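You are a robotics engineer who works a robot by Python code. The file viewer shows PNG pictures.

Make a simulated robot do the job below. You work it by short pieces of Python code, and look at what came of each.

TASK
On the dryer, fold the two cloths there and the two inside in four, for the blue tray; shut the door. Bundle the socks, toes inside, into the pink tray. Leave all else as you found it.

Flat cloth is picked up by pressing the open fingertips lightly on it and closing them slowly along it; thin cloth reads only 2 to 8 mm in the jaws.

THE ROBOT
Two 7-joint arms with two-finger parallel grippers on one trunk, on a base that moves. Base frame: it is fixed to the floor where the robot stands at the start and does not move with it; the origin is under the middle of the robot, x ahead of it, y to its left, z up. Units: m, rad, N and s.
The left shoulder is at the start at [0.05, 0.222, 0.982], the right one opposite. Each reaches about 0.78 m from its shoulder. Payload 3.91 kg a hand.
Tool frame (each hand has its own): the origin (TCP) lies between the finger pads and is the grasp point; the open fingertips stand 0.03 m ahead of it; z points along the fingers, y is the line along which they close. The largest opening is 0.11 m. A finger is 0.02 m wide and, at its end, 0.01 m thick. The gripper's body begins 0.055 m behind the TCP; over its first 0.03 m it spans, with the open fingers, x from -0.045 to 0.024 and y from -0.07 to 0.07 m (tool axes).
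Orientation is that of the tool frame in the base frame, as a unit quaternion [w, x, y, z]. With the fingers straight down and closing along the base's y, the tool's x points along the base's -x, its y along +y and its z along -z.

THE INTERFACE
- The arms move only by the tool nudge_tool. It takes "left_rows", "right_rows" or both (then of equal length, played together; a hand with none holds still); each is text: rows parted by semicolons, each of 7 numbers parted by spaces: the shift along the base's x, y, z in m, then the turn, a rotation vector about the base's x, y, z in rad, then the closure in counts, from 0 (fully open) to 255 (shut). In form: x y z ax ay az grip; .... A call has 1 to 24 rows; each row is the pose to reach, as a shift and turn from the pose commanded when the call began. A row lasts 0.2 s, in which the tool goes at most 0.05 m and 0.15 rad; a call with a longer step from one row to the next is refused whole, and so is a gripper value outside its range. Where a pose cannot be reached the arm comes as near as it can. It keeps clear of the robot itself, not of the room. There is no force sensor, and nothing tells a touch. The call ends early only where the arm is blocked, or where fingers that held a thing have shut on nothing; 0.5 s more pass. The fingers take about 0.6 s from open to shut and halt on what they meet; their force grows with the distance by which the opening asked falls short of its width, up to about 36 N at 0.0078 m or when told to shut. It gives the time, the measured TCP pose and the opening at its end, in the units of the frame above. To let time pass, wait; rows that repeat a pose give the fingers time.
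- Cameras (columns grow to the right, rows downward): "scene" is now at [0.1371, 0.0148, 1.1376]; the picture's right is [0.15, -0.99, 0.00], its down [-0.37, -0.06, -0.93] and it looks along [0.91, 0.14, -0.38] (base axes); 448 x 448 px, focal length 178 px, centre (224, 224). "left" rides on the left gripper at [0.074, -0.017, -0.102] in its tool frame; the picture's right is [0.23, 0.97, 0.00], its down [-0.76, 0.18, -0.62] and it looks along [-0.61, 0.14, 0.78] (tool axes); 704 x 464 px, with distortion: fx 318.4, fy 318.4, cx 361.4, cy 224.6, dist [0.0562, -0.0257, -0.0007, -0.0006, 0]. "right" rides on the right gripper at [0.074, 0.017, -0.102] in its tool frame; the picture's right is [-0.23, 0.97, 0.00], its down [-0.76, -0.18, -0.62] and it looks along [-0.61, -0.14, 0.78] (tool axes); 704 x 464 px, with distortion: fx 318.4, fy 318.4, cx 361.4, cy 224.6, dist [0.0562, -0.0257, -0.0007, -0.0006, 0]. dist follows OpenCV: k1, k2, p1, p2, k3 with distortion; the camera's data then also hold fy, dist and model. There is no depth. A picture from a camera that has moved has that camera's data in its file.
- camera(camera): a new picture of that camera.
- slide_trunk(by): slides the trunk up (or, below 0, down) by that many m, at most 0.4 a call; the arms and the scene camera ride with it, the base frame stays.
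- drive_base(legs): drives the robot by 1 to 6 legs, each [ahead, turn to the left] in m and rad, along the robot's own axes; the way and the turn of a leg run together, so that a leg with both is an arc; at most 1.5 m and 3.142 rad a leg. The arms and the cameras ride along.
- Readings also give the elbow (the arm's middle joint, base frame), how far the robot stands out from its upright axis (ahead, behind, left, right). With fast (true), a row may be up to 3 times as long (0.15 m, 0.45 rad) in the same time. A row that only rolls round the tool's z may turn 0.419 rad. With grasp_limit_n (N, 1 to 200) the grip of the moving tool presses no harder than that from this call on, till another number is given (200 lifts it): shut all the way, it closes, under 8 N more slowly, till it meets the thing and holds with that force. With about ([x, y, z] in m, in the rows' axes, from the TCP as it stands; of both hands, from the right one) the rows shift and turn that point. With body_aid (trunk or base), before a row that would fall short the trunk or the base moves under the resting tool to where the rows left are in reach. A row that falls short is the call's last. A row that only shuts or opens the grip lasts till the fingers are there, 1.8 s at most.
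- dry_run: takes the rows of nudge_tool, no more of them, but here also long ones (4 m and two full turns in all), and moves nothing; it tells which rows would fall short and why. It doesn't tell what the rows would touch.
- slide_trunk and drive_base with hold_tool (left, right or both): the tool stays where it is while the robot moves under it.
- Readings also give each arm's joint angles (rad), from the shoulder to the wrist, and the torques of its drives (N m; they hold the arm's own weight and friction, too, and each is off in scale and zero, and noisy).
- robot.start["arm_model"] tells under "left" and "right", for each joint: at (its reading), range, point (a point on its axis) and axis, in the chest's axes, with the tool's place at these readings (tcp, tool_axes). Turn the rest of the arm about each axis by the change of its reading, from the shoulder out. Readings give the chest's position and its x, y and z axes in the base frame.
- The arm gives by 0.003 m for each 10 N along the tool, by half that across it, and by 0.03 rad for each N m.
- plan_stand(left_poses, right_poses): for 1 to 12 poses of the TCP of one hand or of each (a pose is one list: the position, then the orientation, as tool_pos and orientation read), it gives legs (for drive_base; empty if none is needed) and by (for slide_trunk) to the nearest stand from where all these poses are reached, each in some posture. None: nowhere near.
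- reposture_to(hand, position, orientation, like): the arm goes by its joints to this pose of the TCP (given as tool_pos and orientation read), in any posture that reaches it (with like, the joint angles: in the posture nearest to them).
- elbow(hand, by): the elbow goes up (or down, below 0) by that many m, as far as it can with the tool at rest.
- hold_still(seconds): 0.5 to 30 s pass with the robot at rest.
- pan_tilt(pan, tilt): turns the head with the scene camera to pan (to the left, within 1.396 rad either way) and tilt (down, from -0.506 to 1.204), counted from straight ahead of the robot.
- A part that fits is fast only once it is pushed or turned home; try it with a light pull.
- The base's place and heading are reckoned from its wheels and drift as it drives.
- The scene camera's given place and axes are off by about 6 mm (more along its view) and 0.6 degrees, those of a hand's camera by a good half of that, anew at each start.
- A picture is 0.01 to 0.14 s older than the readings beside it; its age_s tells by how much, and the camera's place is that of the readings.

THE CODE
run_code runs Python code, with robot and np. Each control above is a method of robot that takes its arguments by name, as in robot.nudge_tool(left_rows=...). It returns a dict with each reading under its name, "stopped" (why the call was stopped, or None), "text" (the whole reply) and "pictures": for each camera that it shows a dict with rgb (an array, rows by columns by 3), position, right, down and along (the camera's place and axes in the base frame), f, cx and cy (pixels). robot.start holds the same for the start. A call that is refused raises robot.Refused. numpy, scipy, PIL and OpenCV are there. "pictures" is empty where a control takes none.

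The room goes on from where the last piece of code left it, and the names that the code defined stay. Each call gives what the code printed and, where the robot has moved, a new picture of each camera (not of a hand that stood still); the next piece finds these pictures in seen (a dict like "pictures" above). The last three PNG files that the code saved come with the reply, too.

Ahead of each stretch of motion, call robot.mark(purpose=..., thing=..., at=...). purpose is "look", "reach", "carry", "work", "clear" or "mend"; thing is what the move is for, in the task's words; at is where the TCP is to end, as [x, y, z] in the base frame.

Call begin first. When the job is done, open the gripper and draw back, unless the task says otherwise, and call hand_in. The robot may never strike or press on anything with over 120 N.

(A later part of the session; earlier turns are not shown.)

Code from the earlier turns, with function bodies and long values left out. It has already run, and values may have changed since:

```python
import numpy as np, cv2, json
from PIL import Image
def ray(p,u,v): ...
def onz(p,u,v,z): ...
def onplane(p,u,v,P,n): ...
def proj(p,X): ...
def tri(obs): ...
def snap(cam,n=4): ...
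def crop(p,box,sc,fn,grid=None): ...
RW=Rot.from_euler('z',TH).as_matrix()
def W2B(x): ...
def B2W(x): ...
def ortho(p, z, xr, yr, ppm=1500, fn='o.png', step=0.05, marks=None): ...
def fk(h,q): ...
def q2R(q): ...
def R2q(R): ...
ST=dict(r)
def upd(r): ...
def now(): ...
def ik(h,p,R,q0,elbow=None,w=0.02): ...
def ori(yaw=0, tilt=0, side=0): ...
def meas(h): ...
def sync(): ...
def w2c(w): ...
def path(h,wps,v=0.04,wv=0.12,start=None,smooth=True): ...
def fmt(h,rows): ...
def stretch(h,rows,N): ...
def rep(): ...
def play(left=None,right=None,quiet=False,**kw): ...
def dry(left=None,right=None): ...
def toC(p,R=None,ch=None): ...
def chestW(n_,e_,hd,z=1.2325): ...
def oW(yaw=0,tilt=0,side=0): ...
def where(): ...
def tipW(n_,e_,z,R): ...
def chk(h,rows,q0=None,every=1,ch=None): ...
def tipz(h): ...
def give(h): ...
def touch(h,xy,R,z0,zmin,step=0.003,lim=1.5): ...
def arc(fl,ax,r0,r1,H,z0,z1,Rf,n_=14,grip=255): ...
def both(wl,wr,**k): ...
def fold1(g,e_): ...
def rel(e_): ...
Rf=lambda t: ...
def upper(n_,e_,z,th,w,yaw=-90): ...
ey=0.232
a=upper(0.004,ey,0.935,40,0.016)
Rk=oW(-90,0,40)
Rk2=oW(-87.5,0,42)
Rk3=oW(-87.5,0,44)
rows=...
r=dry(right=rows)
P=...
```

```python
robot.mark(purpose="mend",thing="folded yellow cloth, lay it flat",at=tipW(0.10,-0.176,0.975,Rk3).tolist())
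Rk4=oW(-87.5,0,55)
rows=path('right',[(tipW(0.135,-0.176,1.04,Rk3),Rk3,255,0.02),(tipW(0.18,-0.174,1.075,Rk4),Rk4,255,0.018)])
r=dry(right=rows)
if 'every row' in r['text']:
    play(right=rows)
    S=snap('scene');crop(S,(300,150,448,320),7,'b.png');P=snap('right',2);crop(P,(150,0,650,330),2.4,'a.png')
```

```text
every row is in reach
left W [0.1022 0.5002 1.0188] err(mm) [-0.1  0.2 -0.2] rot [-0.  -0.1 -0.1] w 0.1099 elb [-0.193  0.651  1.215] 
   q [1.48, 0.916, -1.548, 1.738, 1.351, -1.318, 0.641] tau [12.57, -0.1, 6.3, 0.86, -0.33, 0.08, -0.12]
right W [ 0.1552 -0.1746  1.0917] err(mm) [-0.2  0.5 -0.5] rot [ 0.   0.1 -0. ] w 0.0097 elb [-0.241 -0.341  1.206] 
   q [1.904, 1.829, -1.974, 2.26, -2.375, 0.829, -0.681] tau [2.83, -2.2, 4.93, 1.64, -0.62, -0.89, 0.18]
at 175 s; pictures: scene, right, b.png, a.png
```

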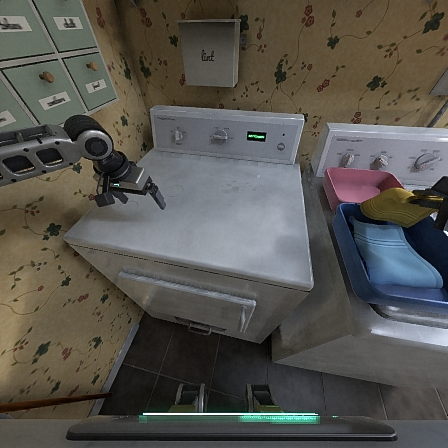

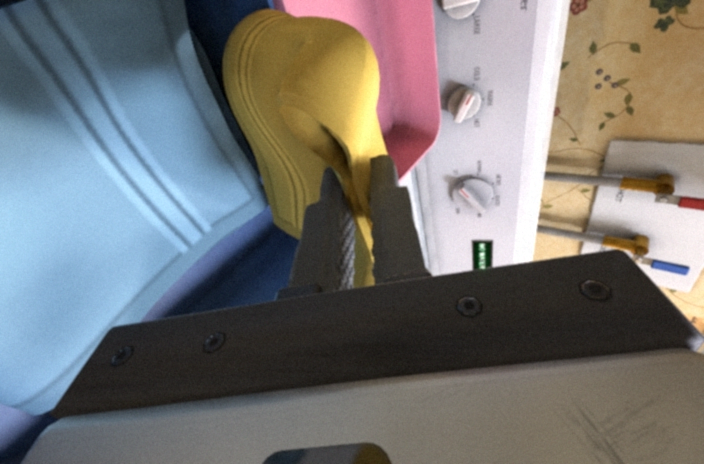

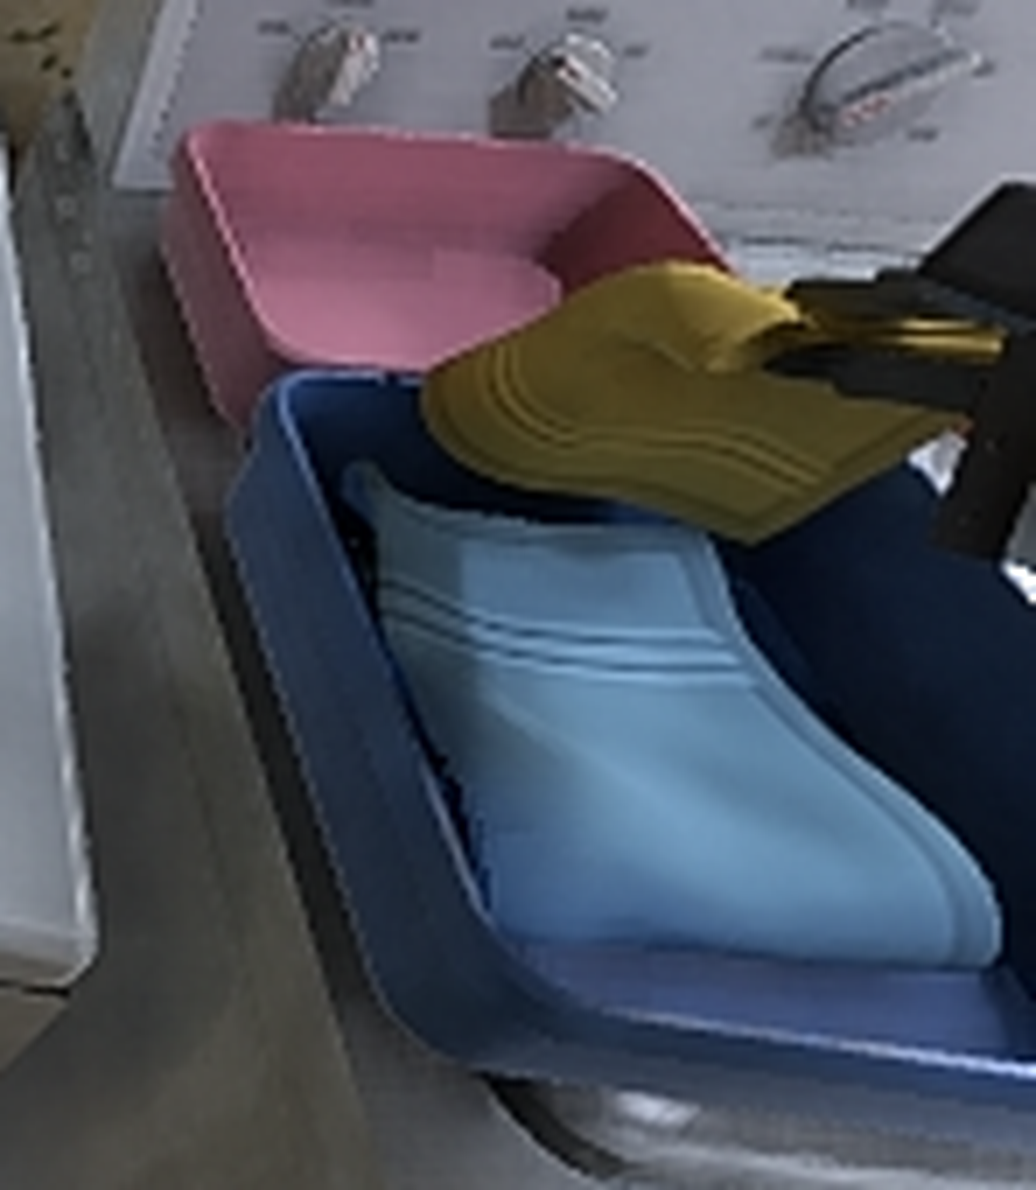

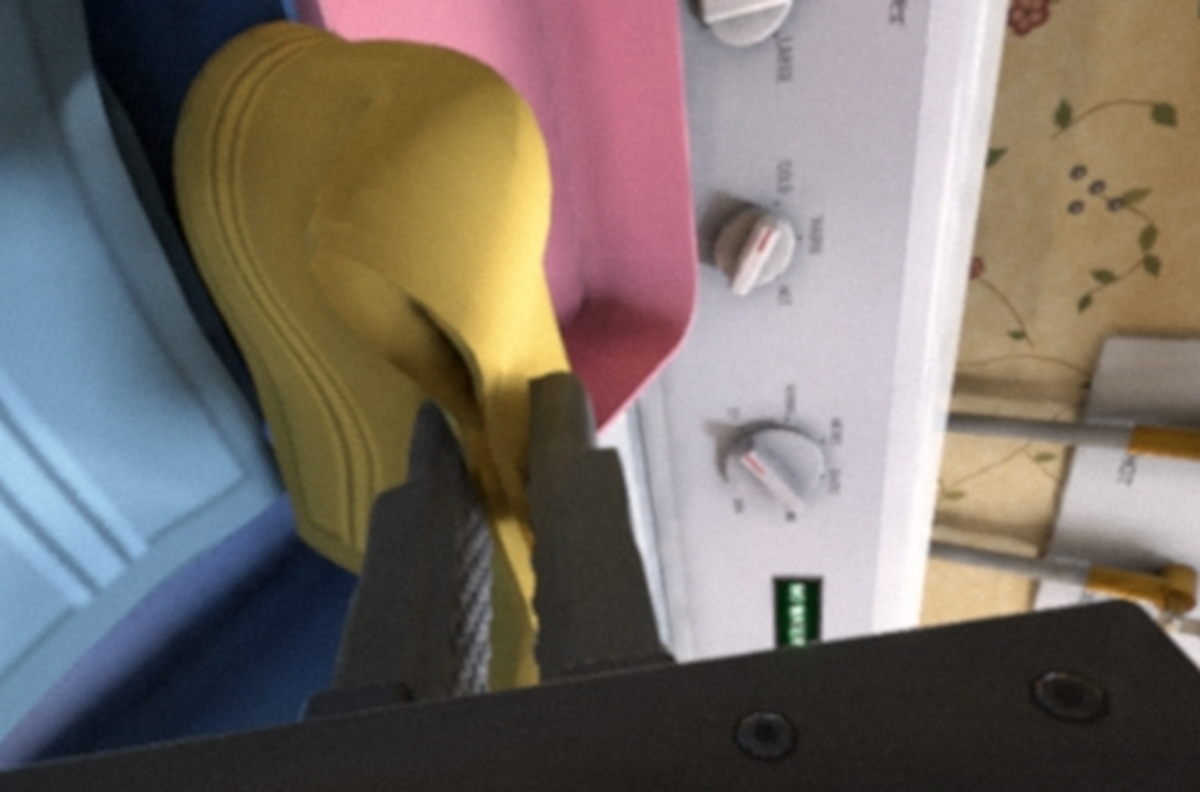

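```python
X,er=tri([(S,300+748/7,150+547/7),(P,150+298/2.4,535/2.4)]);print(B2W(X),er)
for u,v in ((422,402),(480,480),(600,500)):
    for n_ in (0.19,0.205,0.22):
        X=onplane(S,300+u/7,150+v/7,W2B([n_,0,0]),RW[:,0]);print(B2W(X),(proj(P,X)[0]-[150,0])*2.4)
```

```text
[ 0.1826 -0.2332  0.9736] [0.0018624147905028155, 0.001862414790502817]
[ 0.19   -0.0972  1.0165] [205.2127 -13.1792]
[ 0.205  -0.1075  1.0046] [250.6339  45.8215]
[ 0.22   -0.1179  0.9927] [285.4574  91.0992]
[ 0.19   -0.1371  0.9816] [194.7115 217.1199]
[ 0.205  -0.1489  0.9684] [231.1823 245.1173]
[ 0.22   -0.1607  0.9552] [260.2958 267.4611]
[ 0.19   -0.1817  0.9798] [263.4867 384.7577]
[ 0.205  -0.1951  0.9666] [290.5642 397.5278]
[ 0.22   -0.2085  0.9533] [312.6079 407.92  ]
at 175 s; pictures: none, as the robot has not moved
```

```python
Rk5=oW(-87.5,0,38);Rk6=oW(-87.5,0,47)
rows=path('right',[(tipW(0.198,-0.174,1.054,Rk4),Rk4,255,0.014),(tipW(0.172,-0.175,1.043,Rk4),Rk4,255,0.012),(tipW(0.13,-0.176,1.022,Rk6),Rk6,255,0.012),(tipW(0.102,-0.176,0.992,Rk5),Rk5,255,0.012),(tipW(0.097,-0.176,0.974,Rk5),Rk5,255,0.01)])
r=dry(right=rows)
if 'every row' in r['text']:
    play(right=rows)
    S=snap('scene');crop(S,(300,150,448,320),7,'b.png');P=snap('right',2);crop(P,(150,0,650,330),2.4,'a.png')
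```

```text
every row is in reach
left W [0.1019 0.5002 1.0189] err(mm) [-0.4  0.2 -0.1] rot [-0.  -0.1 -0.1] w 0.1099 elb [-0.193  0.651  1.215] 
   q [1.48, 0.916, -1.548, 1.738, 1.351, -1.318, 0.641] tau [11.96, 0.11, 6.15, 0.61, -0.32, 0.08, -0.1]
right W [ 0.078  -0.1763  0.9984] err(mm) [-0.6  0.5  0.8] rot [-0.  -0.3 -0. ] w 0.0097 elb [-0.274 -0.34   1.205] 
   q [1.78, 1.932, -2.093, 2.34, -2.334, 0.878, -0.742] tau [0.76, -1.15, 3.97, 2.8, -0.12, -0.18, 0.16]
at 178 s; pictures: scene, right, b.png, a.png
```

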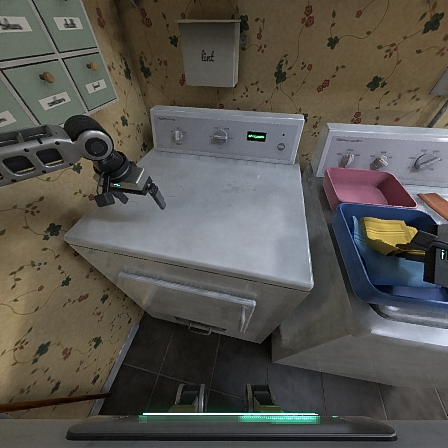

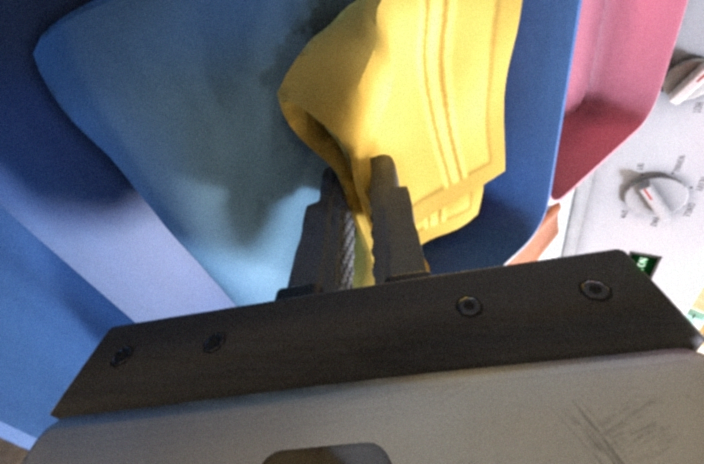

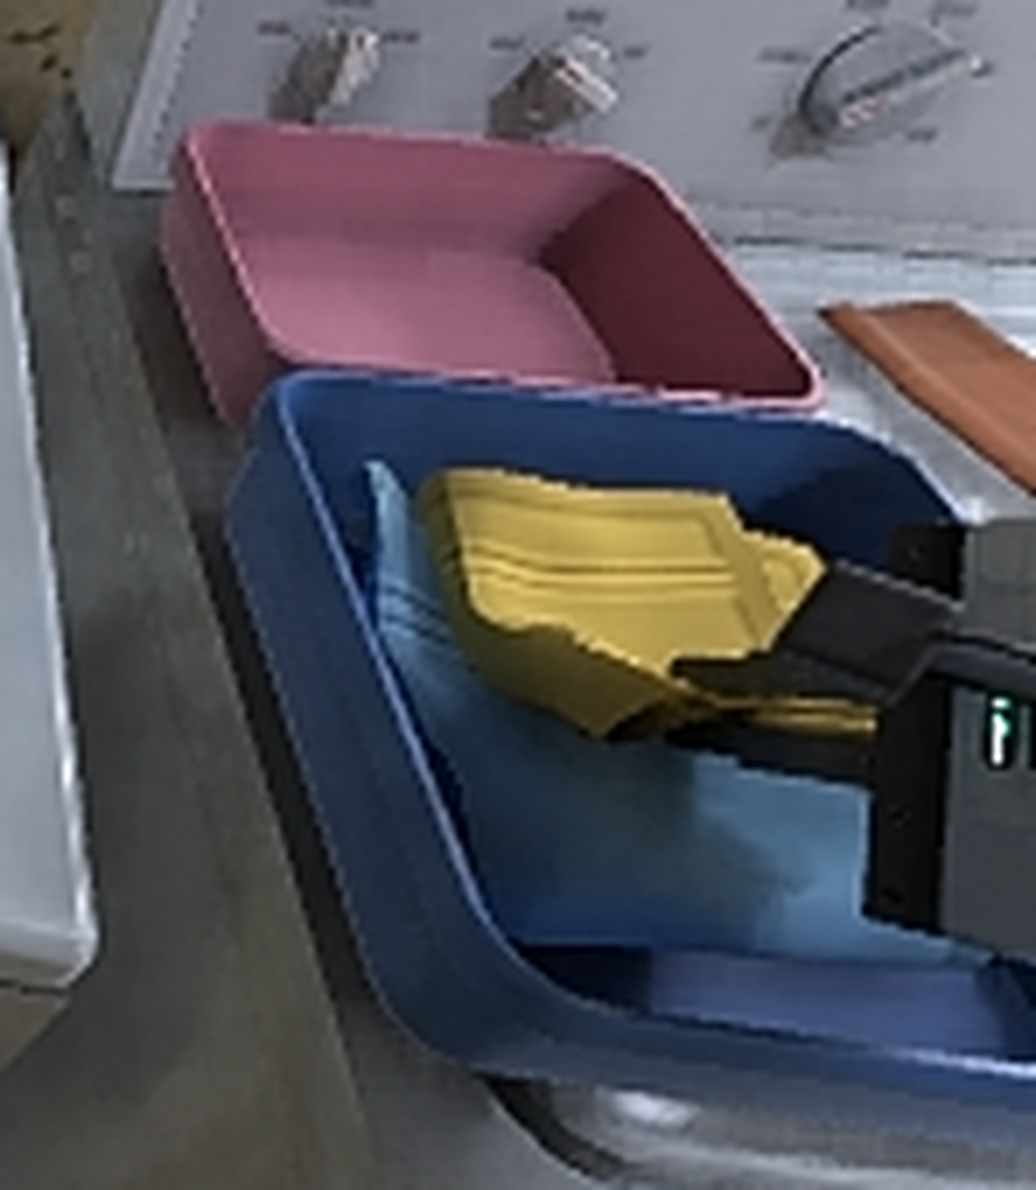

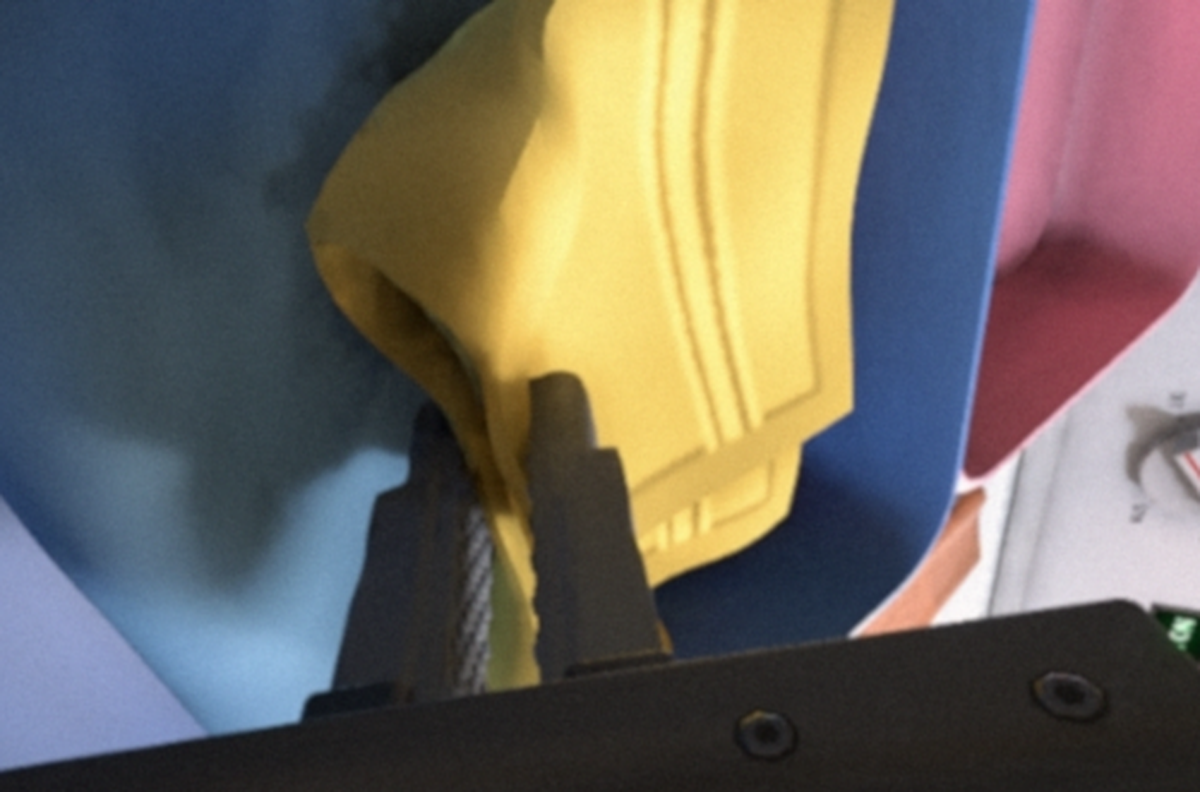

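```python
def lower(n_,e_,z,th,w,yaw=-90):
    R=oW(yaw,0,th);return (W2B([n_,e_,z])+R[:,1]*w/2-0.03*R[:,2],R,w2c(w))
robot.mark(purpose="clear",thing="folded yellow cloth",at=W2B([0.06,-0.176,1.12]).tolist())
rows=path('right',[lower(0.093,-0.176,0.970,38,0.04,-87.5)+(0.006,3)[:1],lower(0.055,-0.176,0.978,34,0.04,-87.5)+(0.01,),lower(0.04,-0.176,1.02,28,0.04,-87.5)+(0.016,),lower(0.07,-0.176,1.08,25,0.04,-87.5)+(0.025,)])
r=dry(right=rows)
if 'every row' in r['text']:
    play(right=rows)
    r=upd(robot.elbow(hand='left',by=1.04-ST['left_elbow'][2]));print(r['stopped'],ST['stands out'],B2W(ST['left_elbow']))
    S=snap('scene');crop(S,(300,150,448,320),7,'b.png');P=snap('right',2);ortho(P,0.975,(-0.1,0.3),(-0.35,0.0),2500,'a.png',0.05)
```

```text
every row is in reach
left W [0.1019 0.5001 1.019 ] err(mm) [-0.4  0.1  0. ] rot [-0.  -0.1 -0.1] w 0.1099 elb [-0.193  0.651  1.216] 
   q [1.478, 0.916, -1.55, 1.738, 1.349, -1.318, 0.641] tau [11.99, 0.32, 5.86, 0.41, -0.24, 0.06, -0.09]
right W [ 0.0749 -0.1755  1.1161] err(mm) [-0.6  0.2  0.5] rot [-0.3 -0.  -0.1] w 0.0397 elb [-0.234 -0.341  1.219] 
   q [1.864, 1.799, -1.604, 2.271, -1.721, 1.452, -0.941] tau [1.82, -1.98, 4.39, 0.09, -0.31, -0.55, 0.18]
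None [0.54, 0.29, 0.42, 0.58] [-0.1795  0.5538  1.039 ]
at 183 s; pictures: scene, right, b.png, a.png
```

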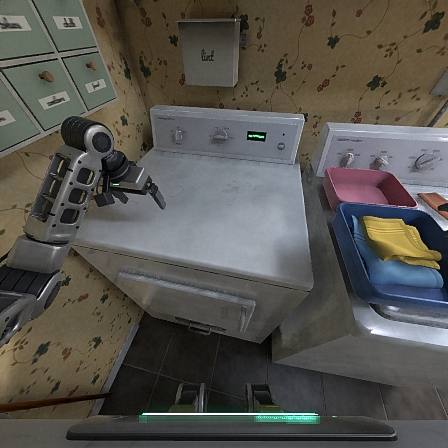

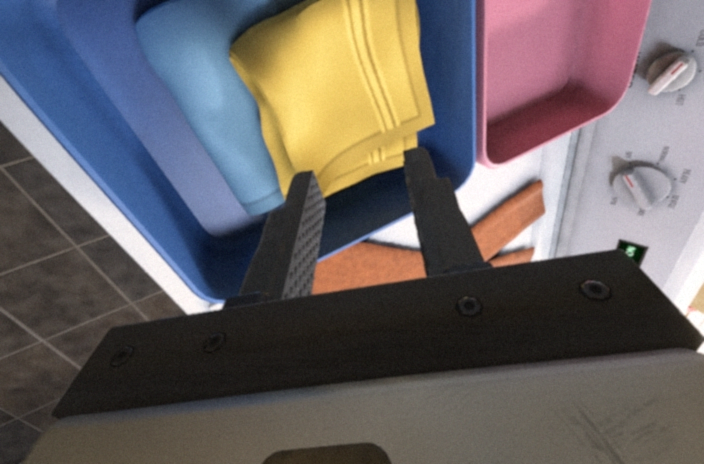

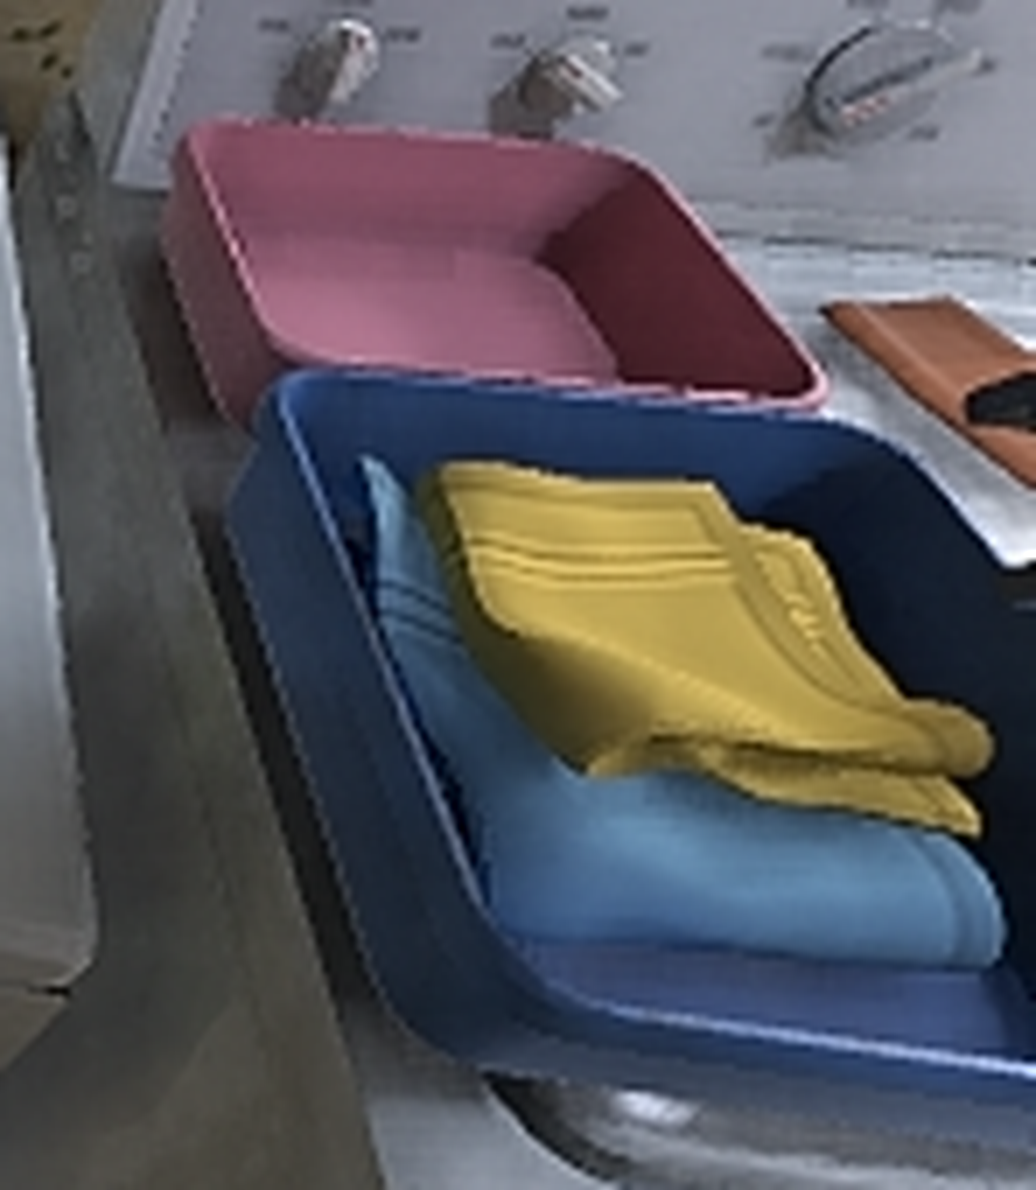

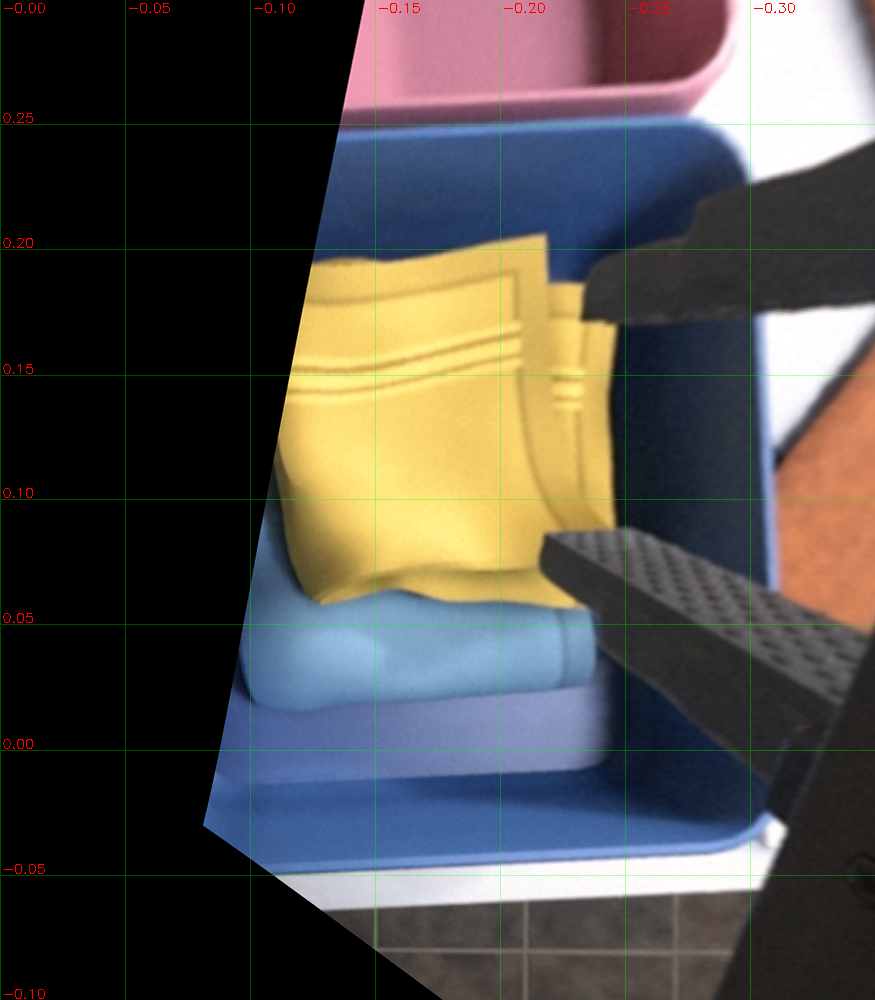

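```python
robot.mark(purpose="reach",thing="dryer door handle",at=W2B([-0.075,0.155,0.65]).tolist())
r=upd(robot.drive_base(legs=[[-0.35,0.0]]));print(r['stopped']);sync();where();rep()
SA=snap('scene')
if not r['stopped']:
    r=upd(robot.slide_trunk(by=-0.31));print(r['stopped'],ST['stands out']);sync();where();rep()
SB=snap('scene')
Image.fromarray(SA['rgb']).resize((1344,1344),Image.LANCZOS).save('a.png');Image.fromarray(SB['rgb']).resize((1344,1344),Image.LANCZOS).save('b.png')
```

```text
None
base [-0.6962  0.0897  0.    ] 12.449293706940015 chest z 1.2318
left W [-0.255   0.431   1.0198] err(mm) [0. 0. 0.] rot [0. 0. 0.] w 0.1099 elb [-0.536  0.483  1.04 ] 
   q [0.71, 0.463, -0.349, 1.742, 0.667, -1.965, 0.246] tau [12.37, 1.7, 2.92, 3.78, -0.25, 0.15, -0.16]
right W [-0.2765 -0.2444  1.1162] err(mm) [0. 0. 0.] rot [0. 0. 0.] w 0.0397 elb [-0.583 -0.412  1.217] 
   q [1.866, 1.801, -1.602, 2.272, -1.719, 1.456, -0.941] tau [2.21, -2.44, 4.49, -0.36, -0.25, -0.46, 0.14]
None [0.54, 0.29, 0.42, 0.58]
base [-0.6961  0.0898  0.    ] 12.449293706940015 chest z 0.9218
left W [-0.2538  0.4313  0.7105] err(mm) [0. 0. 0.] rot [0. 0. 0.] w 0.1099 elb [-0.535  0.484  0.73 ] 
   q [0.714, 0.463, -0.347, 1.742, 0.667, -1.97, 0.244] tau [11.35, 0.86, 3.09, 3.29, -0.23, 0.18, -0.08]
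right W [-0.2751 -0.2441  0.8063] err(mm) [0. 0. 0.] rot [0. 0. 0.] w 0.0397 elb [-0.582 -0.413  0.907] 
   q [1.869, 1.799, -1.602, 2.271, -1.717, 1.459, -0.941] tau [2.14, -2.22, 4.34, -0.26, -0.32, -0.55, 0.15]
at 190 s; pictures: scene, right, left, a.png, b.png
```

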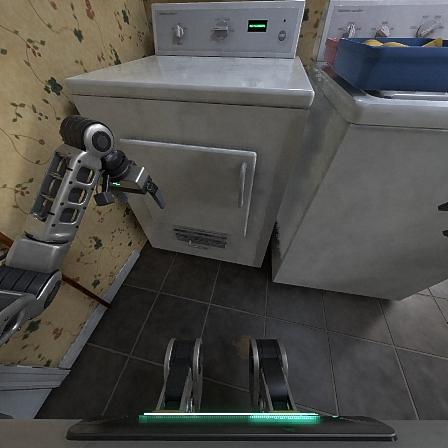

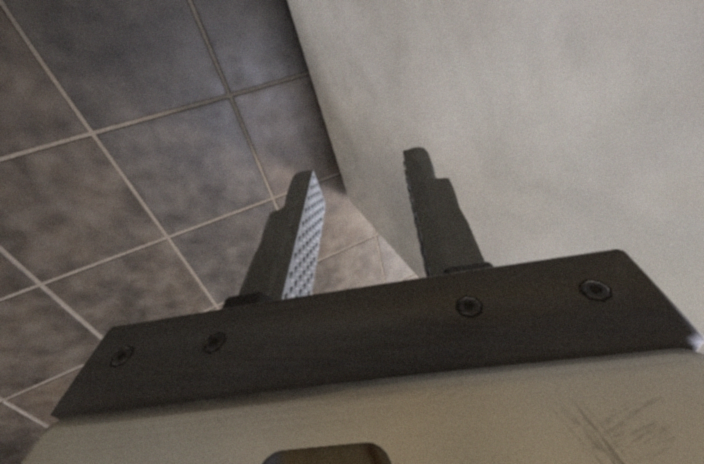

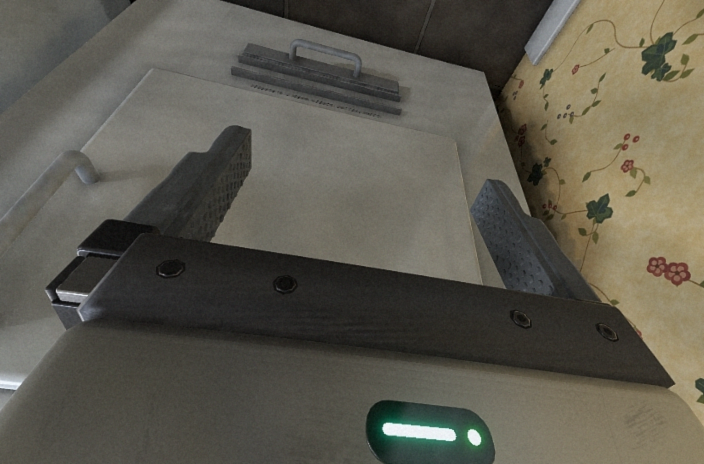

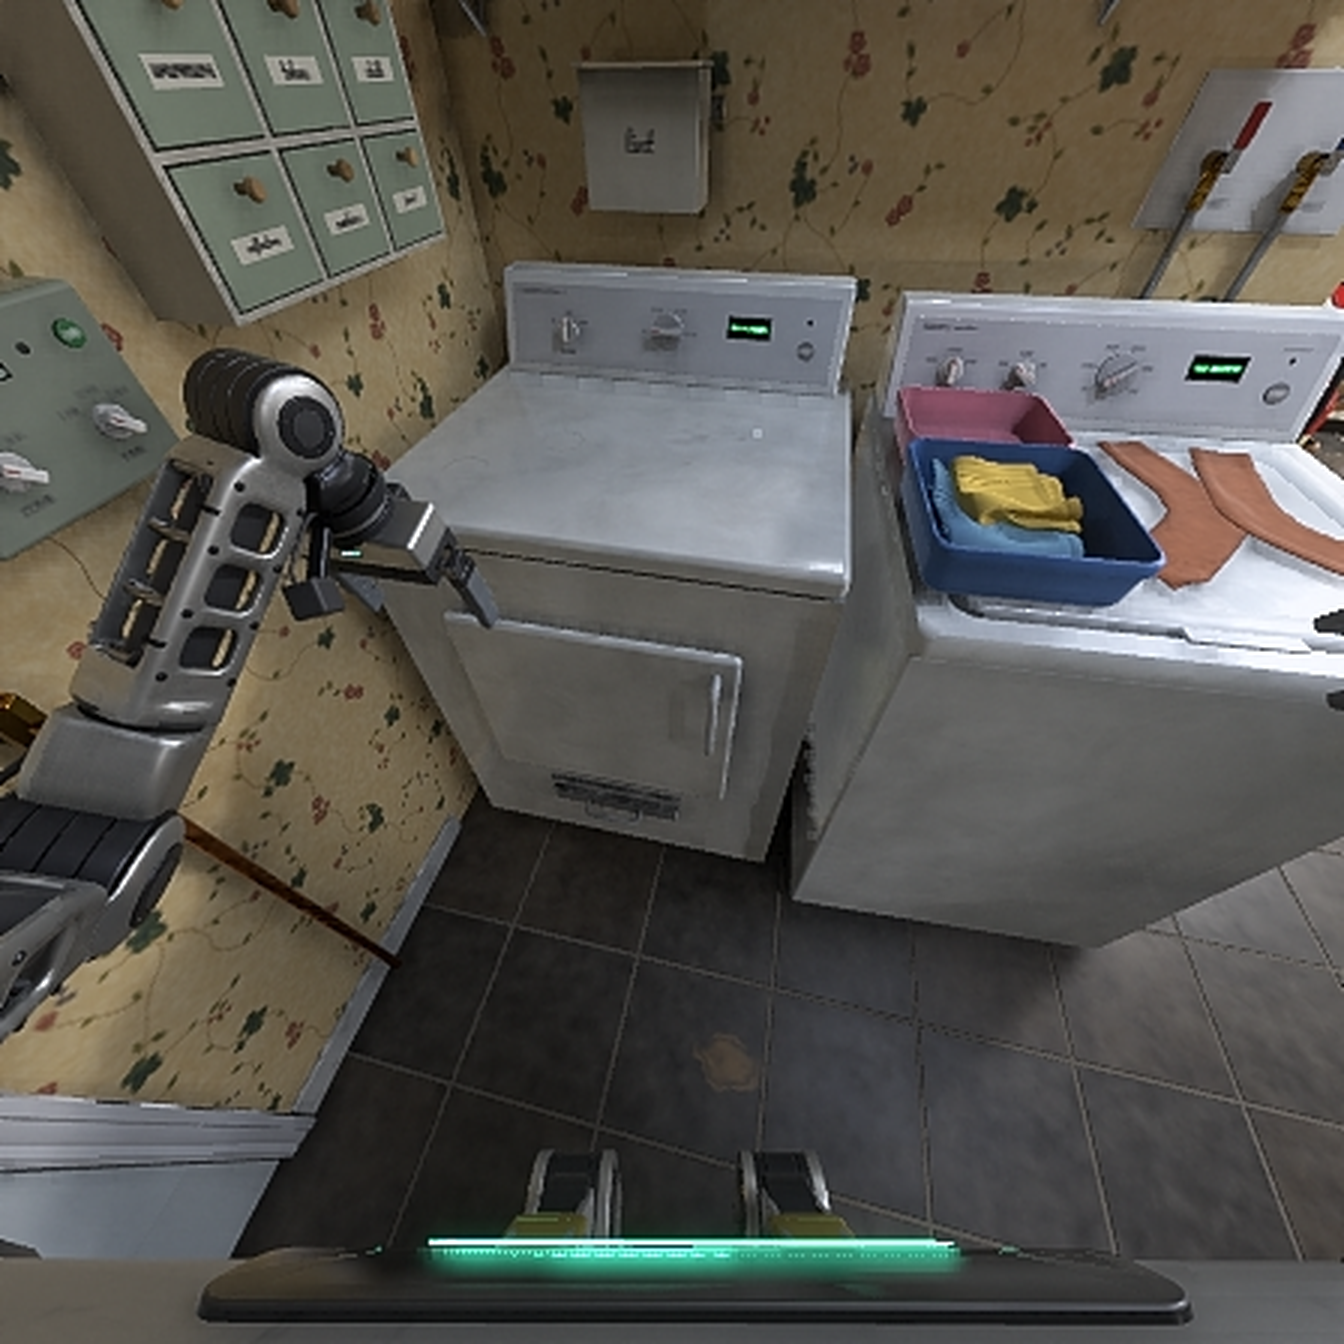

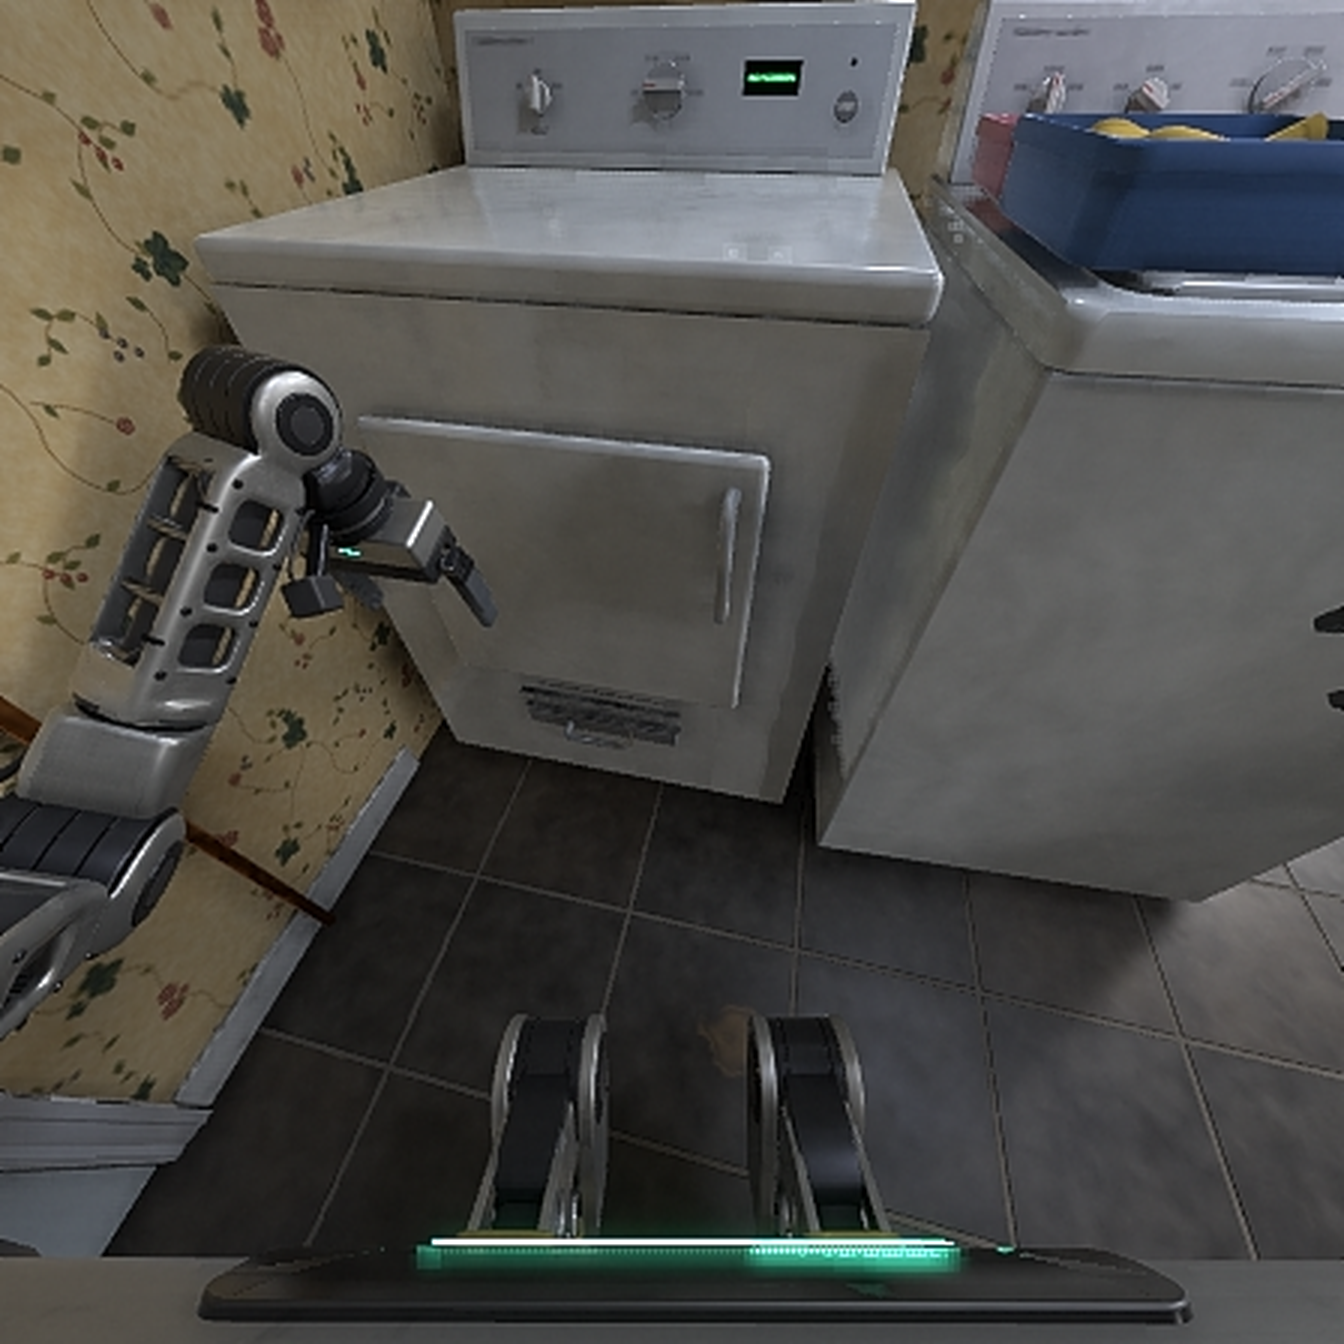

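```python
Q=snap('left')
for p,pts in ((SB,((456,740),(782,802),(820,846),(332,920))),(SA,((491,806),(763,862),(794,898),(398,965)))):
    print([B2W(onz(p,u/3,v/3,0)).round(3) for u,v in pts])
crop(SB,(220,140,270,245),11,'a.png');crop(Q,(0,40,200,400),3.3,'b.png')
for nm,o in dict(doorBR=[(SA,724/3,798/3),(SB,736/3,708/3),(Q,152,68.5)],doorTR=[(SA,740/3,661/3),(SB,769/3,460/3)],doorTL=[(SA,446/3,617/3),(SB,358/3,420/3)],doorBL=[(SA,500/3,757/3),(Q,457,141)],
  hB=[(SA,709/3,752/3),(SB,721/3,620/3),(Q,73,158)],hT=[(SA,716/3,683/3),(SB,732/3,500/3)],topR=[(SA,842/3,585/3),(SB,933/3,280/3)]).items():
    X,er=tri(o);print(nm,B2W(X),np.round(er,4))
```

```text
[array([-0.003,  0.755,  0.   ]), array([-0.001,  0.004,  0.   ]), array([-0.082, -0.078,  0.   ]), array([-0.415,  0.79 ,  0.   ])]
[array([-0.009,  0.751,  0.   ]), array([-0.006,  0.004,  0.   ]), array([-0.079, -0.079,  0.   ]), array([-0.418,  0.787,  0.   ])]
doorBR [-0.0152  0.1276  0.3105] [0.0023 0.0015 0.0009]
doorTR [-0.0354  0.1324  0.7618] [0.0002 0.0002]
doorTL [-0.0418  0.605   0.762 ] [0.0012 0.0012]
doorBL [-0.0365  0.6262  0.3359] [0.0021 0.0021]
hB [-0.0621  0.1641  0.5519] [0.0033 0.0004 0.003 ]
hT [-0.0495  0.1645  0.7197] [0.0009 0.0009]
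topR [-0.0294  0.023   0.9204] [0.0011 0.0011]
at 190 s; pictures: a.png, b.png
```

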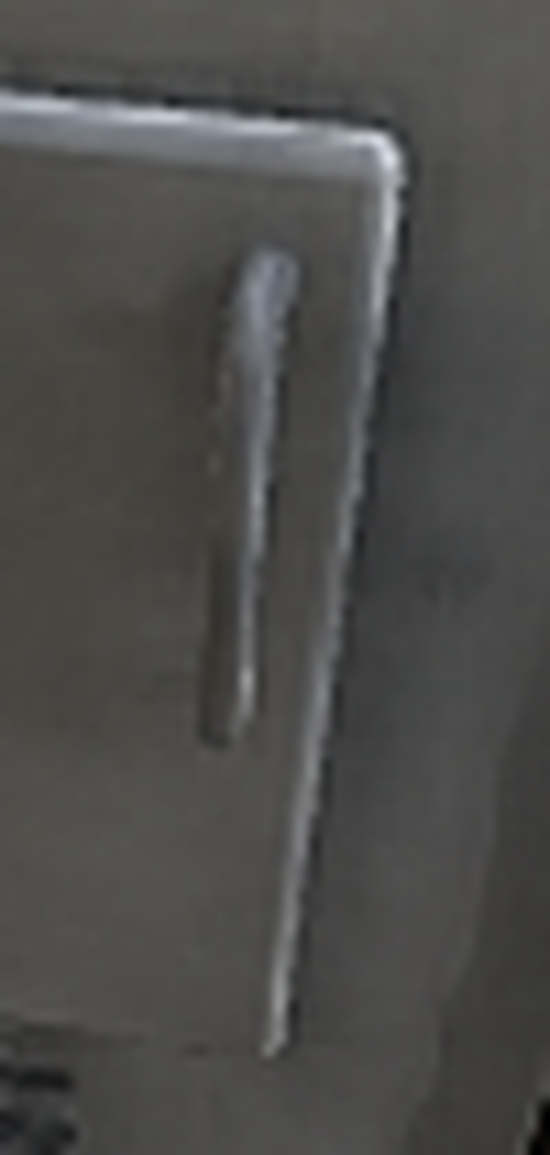

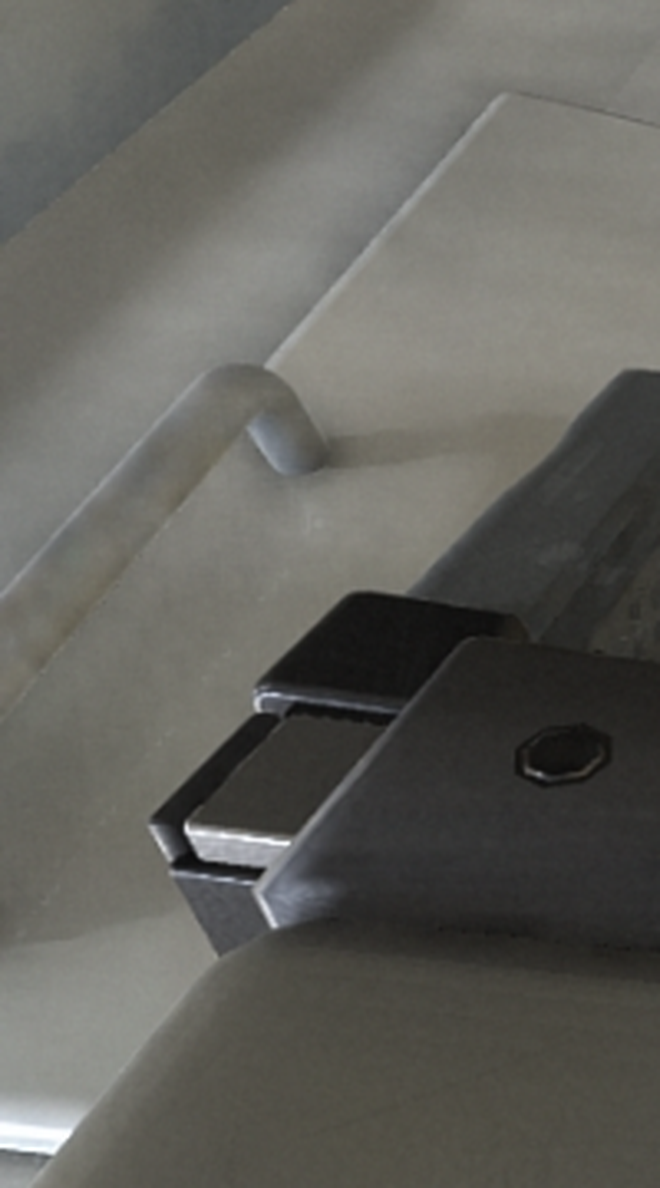

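```python
Rh=oW(0,75,0);HB=np.array([-0.068,0.165,0.635])
robot.mark(purpose="reach",thing="dryer door handle",at=W2B(HB).tolist())
Lr=path('left',[(W2B([-0.17,0.22,0.66]),oW(0,62,0),w2c(0.07),0.035),(W2B(HB)-0.075*Rh[:,2],Rh,w2c(0.06),0.025)],wv=0.13)
HG=np.array([-0.022,0.62])
def doorpt(loc,al):
    a=np.radians(al);n_,e_=loc[0]-HG[0],loc[1]-HG[1]
    return np.array([HG[0]+n_*np.cos(a)+e_*np.sin(a),HG[1]-n_*np.sin(a)+e_*np.cos(a),loc[2]])
nxt=path('left',[(W2B(HB),Rh,255)]+[(W2B(doorpt(HB,a)),oW(-a*0.85,75,0),255) for a in range(5,70,5)],start=Lr[-1])
chk('left',Lr+nxt,every=3);r=dry(left=Lr+nxt)
if 'every row' in r['text']:
    play(left=Lr)
    Q2=snap('left');Image.fromarray(Q2['rgb']).resize((1408,928)).save('a.png')
```

```text
0 [-0.242  0.401  0.703] [ 0.66  0.42 -0.38  1.81  0.59 -1.86  0.3 ] err 0.0000 0.000 elb [-0.54  0.47  0.72]
3 [-0.206  0.311  0.682] [ 0.52  0.29 -0.55  1.89  0.25 -1.49  0.44] err 0.0000 0.000 elb [-0.56  0.43  0.68]
6 [-0.17  0.22  0.66] [ 0.42  0.12 -0.73  1.74 -0.22 -1.05  0.65] err 0.0000 0.000 elb [-0.57  0.37  0.66]
9 [-0.14   0.165  0.654] [ 0.41 -0.04 -0.78  1.49 -0.63 -0.77  0.9 ] err 0.0000 0.000 elb [-0.56  0.32  0.65]
12 [-0.107  0.171  0.635] [ 0.51 -0.02 -0.8   1.32 -0.56 -0.62  0.94] err 0.0000 0.000 elb [-0.54  0.33  0.67]
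15 [-0.221  0.208  0.635] [ 0.33  0.42 -0.91  1.84 -0.3  -0.58  0.85] err 0.0000 0.000 elb [-0.62  0.45  0.66]
18 [-0.321  0.274  0.635] [ 0.15  0.89 -0.85  2.11 -0.21 -0.26  0.92] err 0.0000 0.000 elb [-0.7   0.55  0.73]
21 [-0.4    0.363  0.635] [-0.32  1.26 -0.43  2.08 -0.1   0.31  0.88] err 0.0000 0.000 elb [-0.77  0.59  0.82]
24 [-0.454  0.469  0.635] [-0.6   1.55 -0.26  1.75  0.11  0.94  0.71] err 0.0000 0.000 elb [-0.75  0.61  0.9 ]
every row is in reach
left W [-0.14    0.1644  0.6527] err(mm) [ 0.5 -0.6 -1.7] rot [-0.2 -0.1  0.1] w 0.0599 elb [-0.558  0.327  0.657] 
   q [0.426, -0.023, -0.817, 1.485, -0.637, -0.784, 0.949] tau [9.67, -4.96, 2.04, 6.1, -0.68, 0.5, -0.1]
right W [-0.275  -0.2441  0.8057] err(mm) [ 0.1  0.1 -0.6] rot [0. 0. 0.] w 0.0397 elb [-0.582 -0.413  0.907] 
   q [1.868, 1.799, -1.606, 2.271, -1.721, 1.456, -0.941] tau [1.99, -1.92, 4.53, -0.24, -0.21, -0.45, 0.11]
at 192 s; pictures: scene, left, a.png
```

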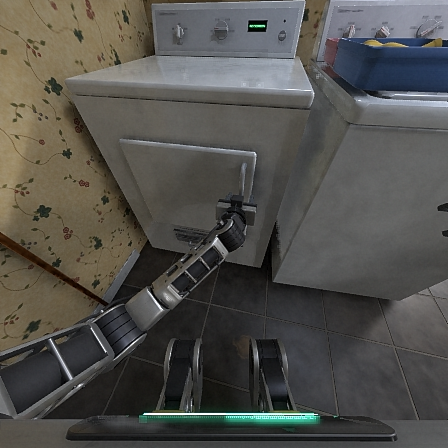

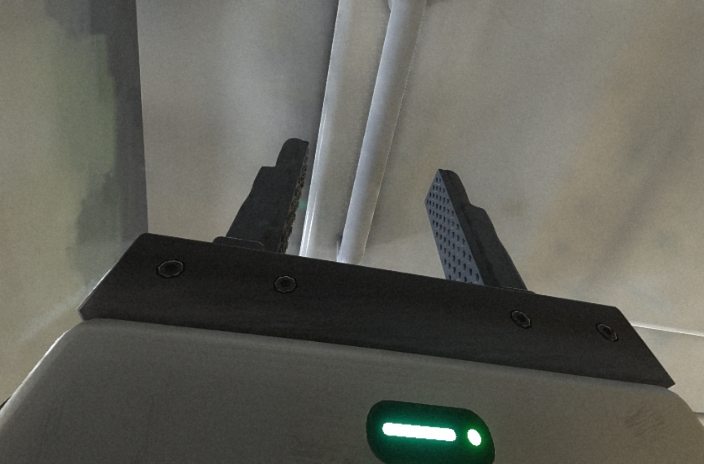

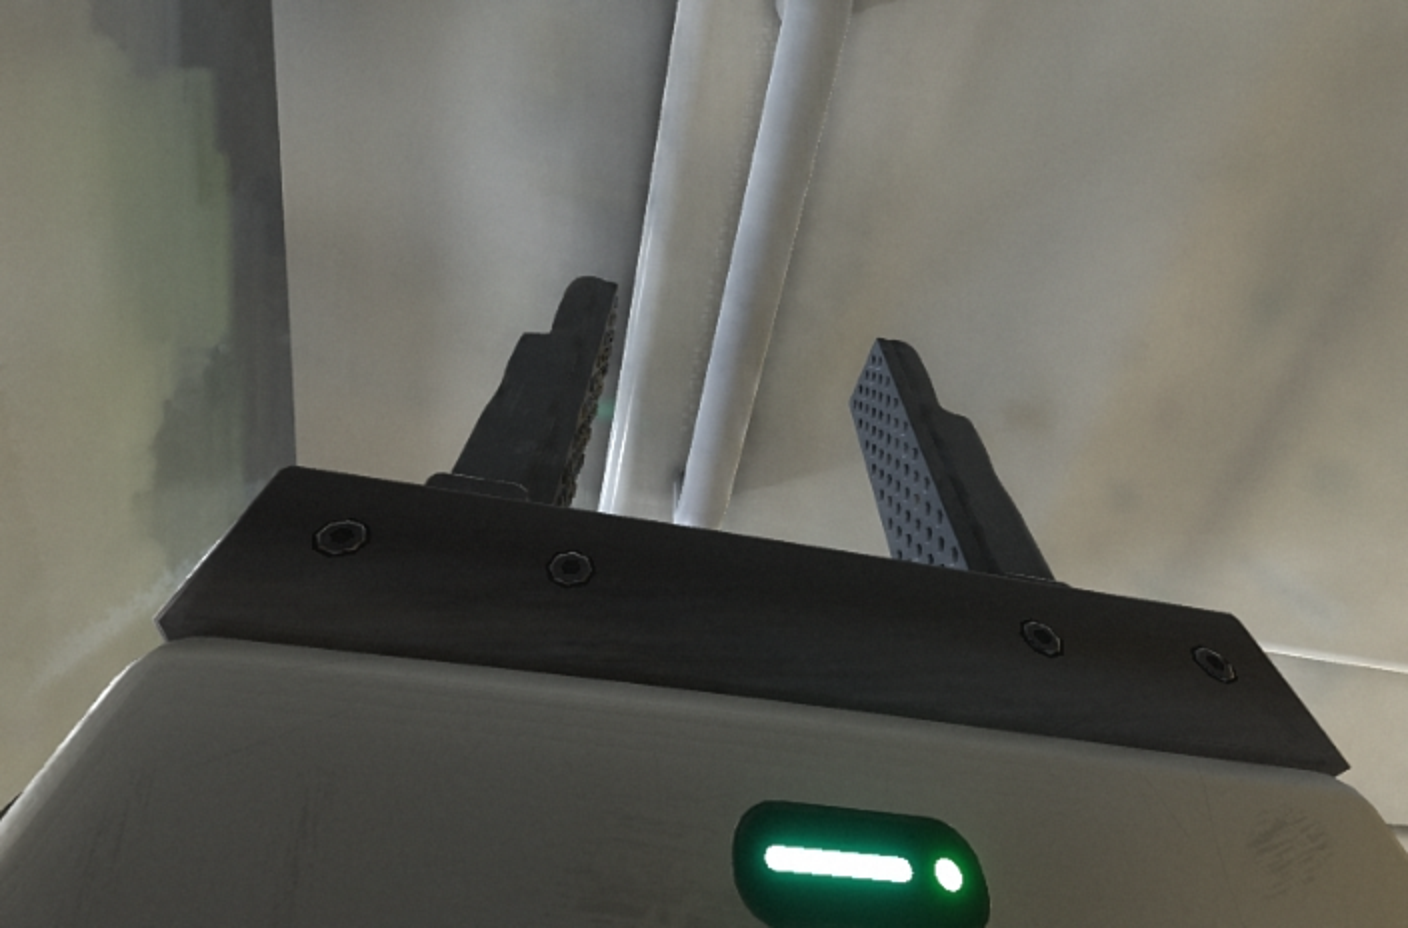

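```python
def vline(obs):
    A=np.zeros((2,2));b=np.zeros(2)
    for o_ in obs:
        o,d=ray(*o_);d=d[:2]/np.linalg.norm(d[:2]);M=np.eye(2)-np.outer(d,d);A+=M;b+=M@o[:2]
    return B2W([*np.linalg.solve(A,b),0])
print(vline([(Q2,758/2,300/2),(Q,100/3.3,40+540/3.3)]),vline([(Q2,712/2,480/2),(Q,180/3.3,40+455/3.3)]),vline([(Q2,758/2,300/2),(SB,726/3,560/3)]))
print('door right edge',vline([(Q2,650/2,250/2),(Q,400/3.3,40+215/3.3)]))
print('door left edge',vline([(Q,470,215),(SB,400/3,530/3)]),B2W(onplane(Q,470,215,W2B([-0.027,0,0]),RW[:,0])),B2W(onplane(Q,152,68.5,W2B([-0.027,0,0]),RW[:,0])))
```

```text
[-0.074   0.1755  0.    ] [-0.0723  0.1753  0.    ] [-0.2598  0.1465  0.    ]
door right edge [-0.0303  0.1423  0.    ]
door left edge [-0.0132  0.6431  0.    ] [-0.027   0.6337  0.4905] [-0.027   0.1387  0.3286]
at 192 s; pictures: none, as the robot has not moved
```

```python
HB=np.array([-0.073,0.174,0.635]);HG=np.array([-0.022,0.63])
play(left=path('left',[(W2B(HB),Rh,w2c(0.055),0.02),(None,None,255),(None,None,255)]))
if ST['left_width']>0.008:
    robot.mark(purpose="work",thing="dryer door, open",at=W2B(doorpt(HB,65)).tolist())
    play(left=path('left',[(W2B(doorpt(HB,a)),oW(-a*0.85,75,0),255) for a in (1,2.5,4.5,7,10,13.5,17,21,25)]))
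    S=snap('scene',2);Image.fromarray(S['rgb']).resize((1344,1344),Image.LANCZOS).save('a.png')
```

```text
left W [-0.0733  0.1691  0.6341] err(mm) [-0.3 -4.9 -0.9] rot [-0.2  0.2 -0.3] w 0.0157 elb [-0.512  0.306  0.687] 
   q [0.592, -0.129, -0.75, 1.101, -0.681, -0.59, 1.047] tau [13.29, -1.74, 4.16, 5.34, -0.96, -0.72, 0.04]
right W [-0.275  -0.2444  0.8055] err(mm) [ 0.1 -0.3 -0.8] rot [0. 0. 0.] w 0.0397 elb [-0.583 -0.412  0.907] 
   q [1.868, 1.801, -1.606, 2.271, -1.719, 1.456, -0.941] tau [2.2, -2.46, 4.46, -0.17, -0.23, -0.44, 0.14]
left W [-0.2639  0.2318  0.6342] err(mm) [-3.  -6.5 -0.8] rot [-0.4 -0.1 -0.8] w 0.0157 elb [-0.655  0.488  0.68 ] 
   q [0.251, 0.606, -0.895, 1.981, -0.257, -0.476, 0.864] tau [9.26, 4.47, 8.25, 1.57, -1.05, -1.46, -0.1]
right W [-0.2752 -0.2445  0.8055] err(mm) [-0.1 -0.3 -0.8] rot [-0.  -0.2  0. ] w 0.0397 elb [-0.583 -0.412  0.907] 
   q [1.868, 1.801, -1.606, 2.271, -1.721, 1.454, -0.941] tau [1.98, -2.39, 4.61, 0.03, -0.24, -0.37, 0.15]
at 196 s; pictures: scene, left, a.png
```

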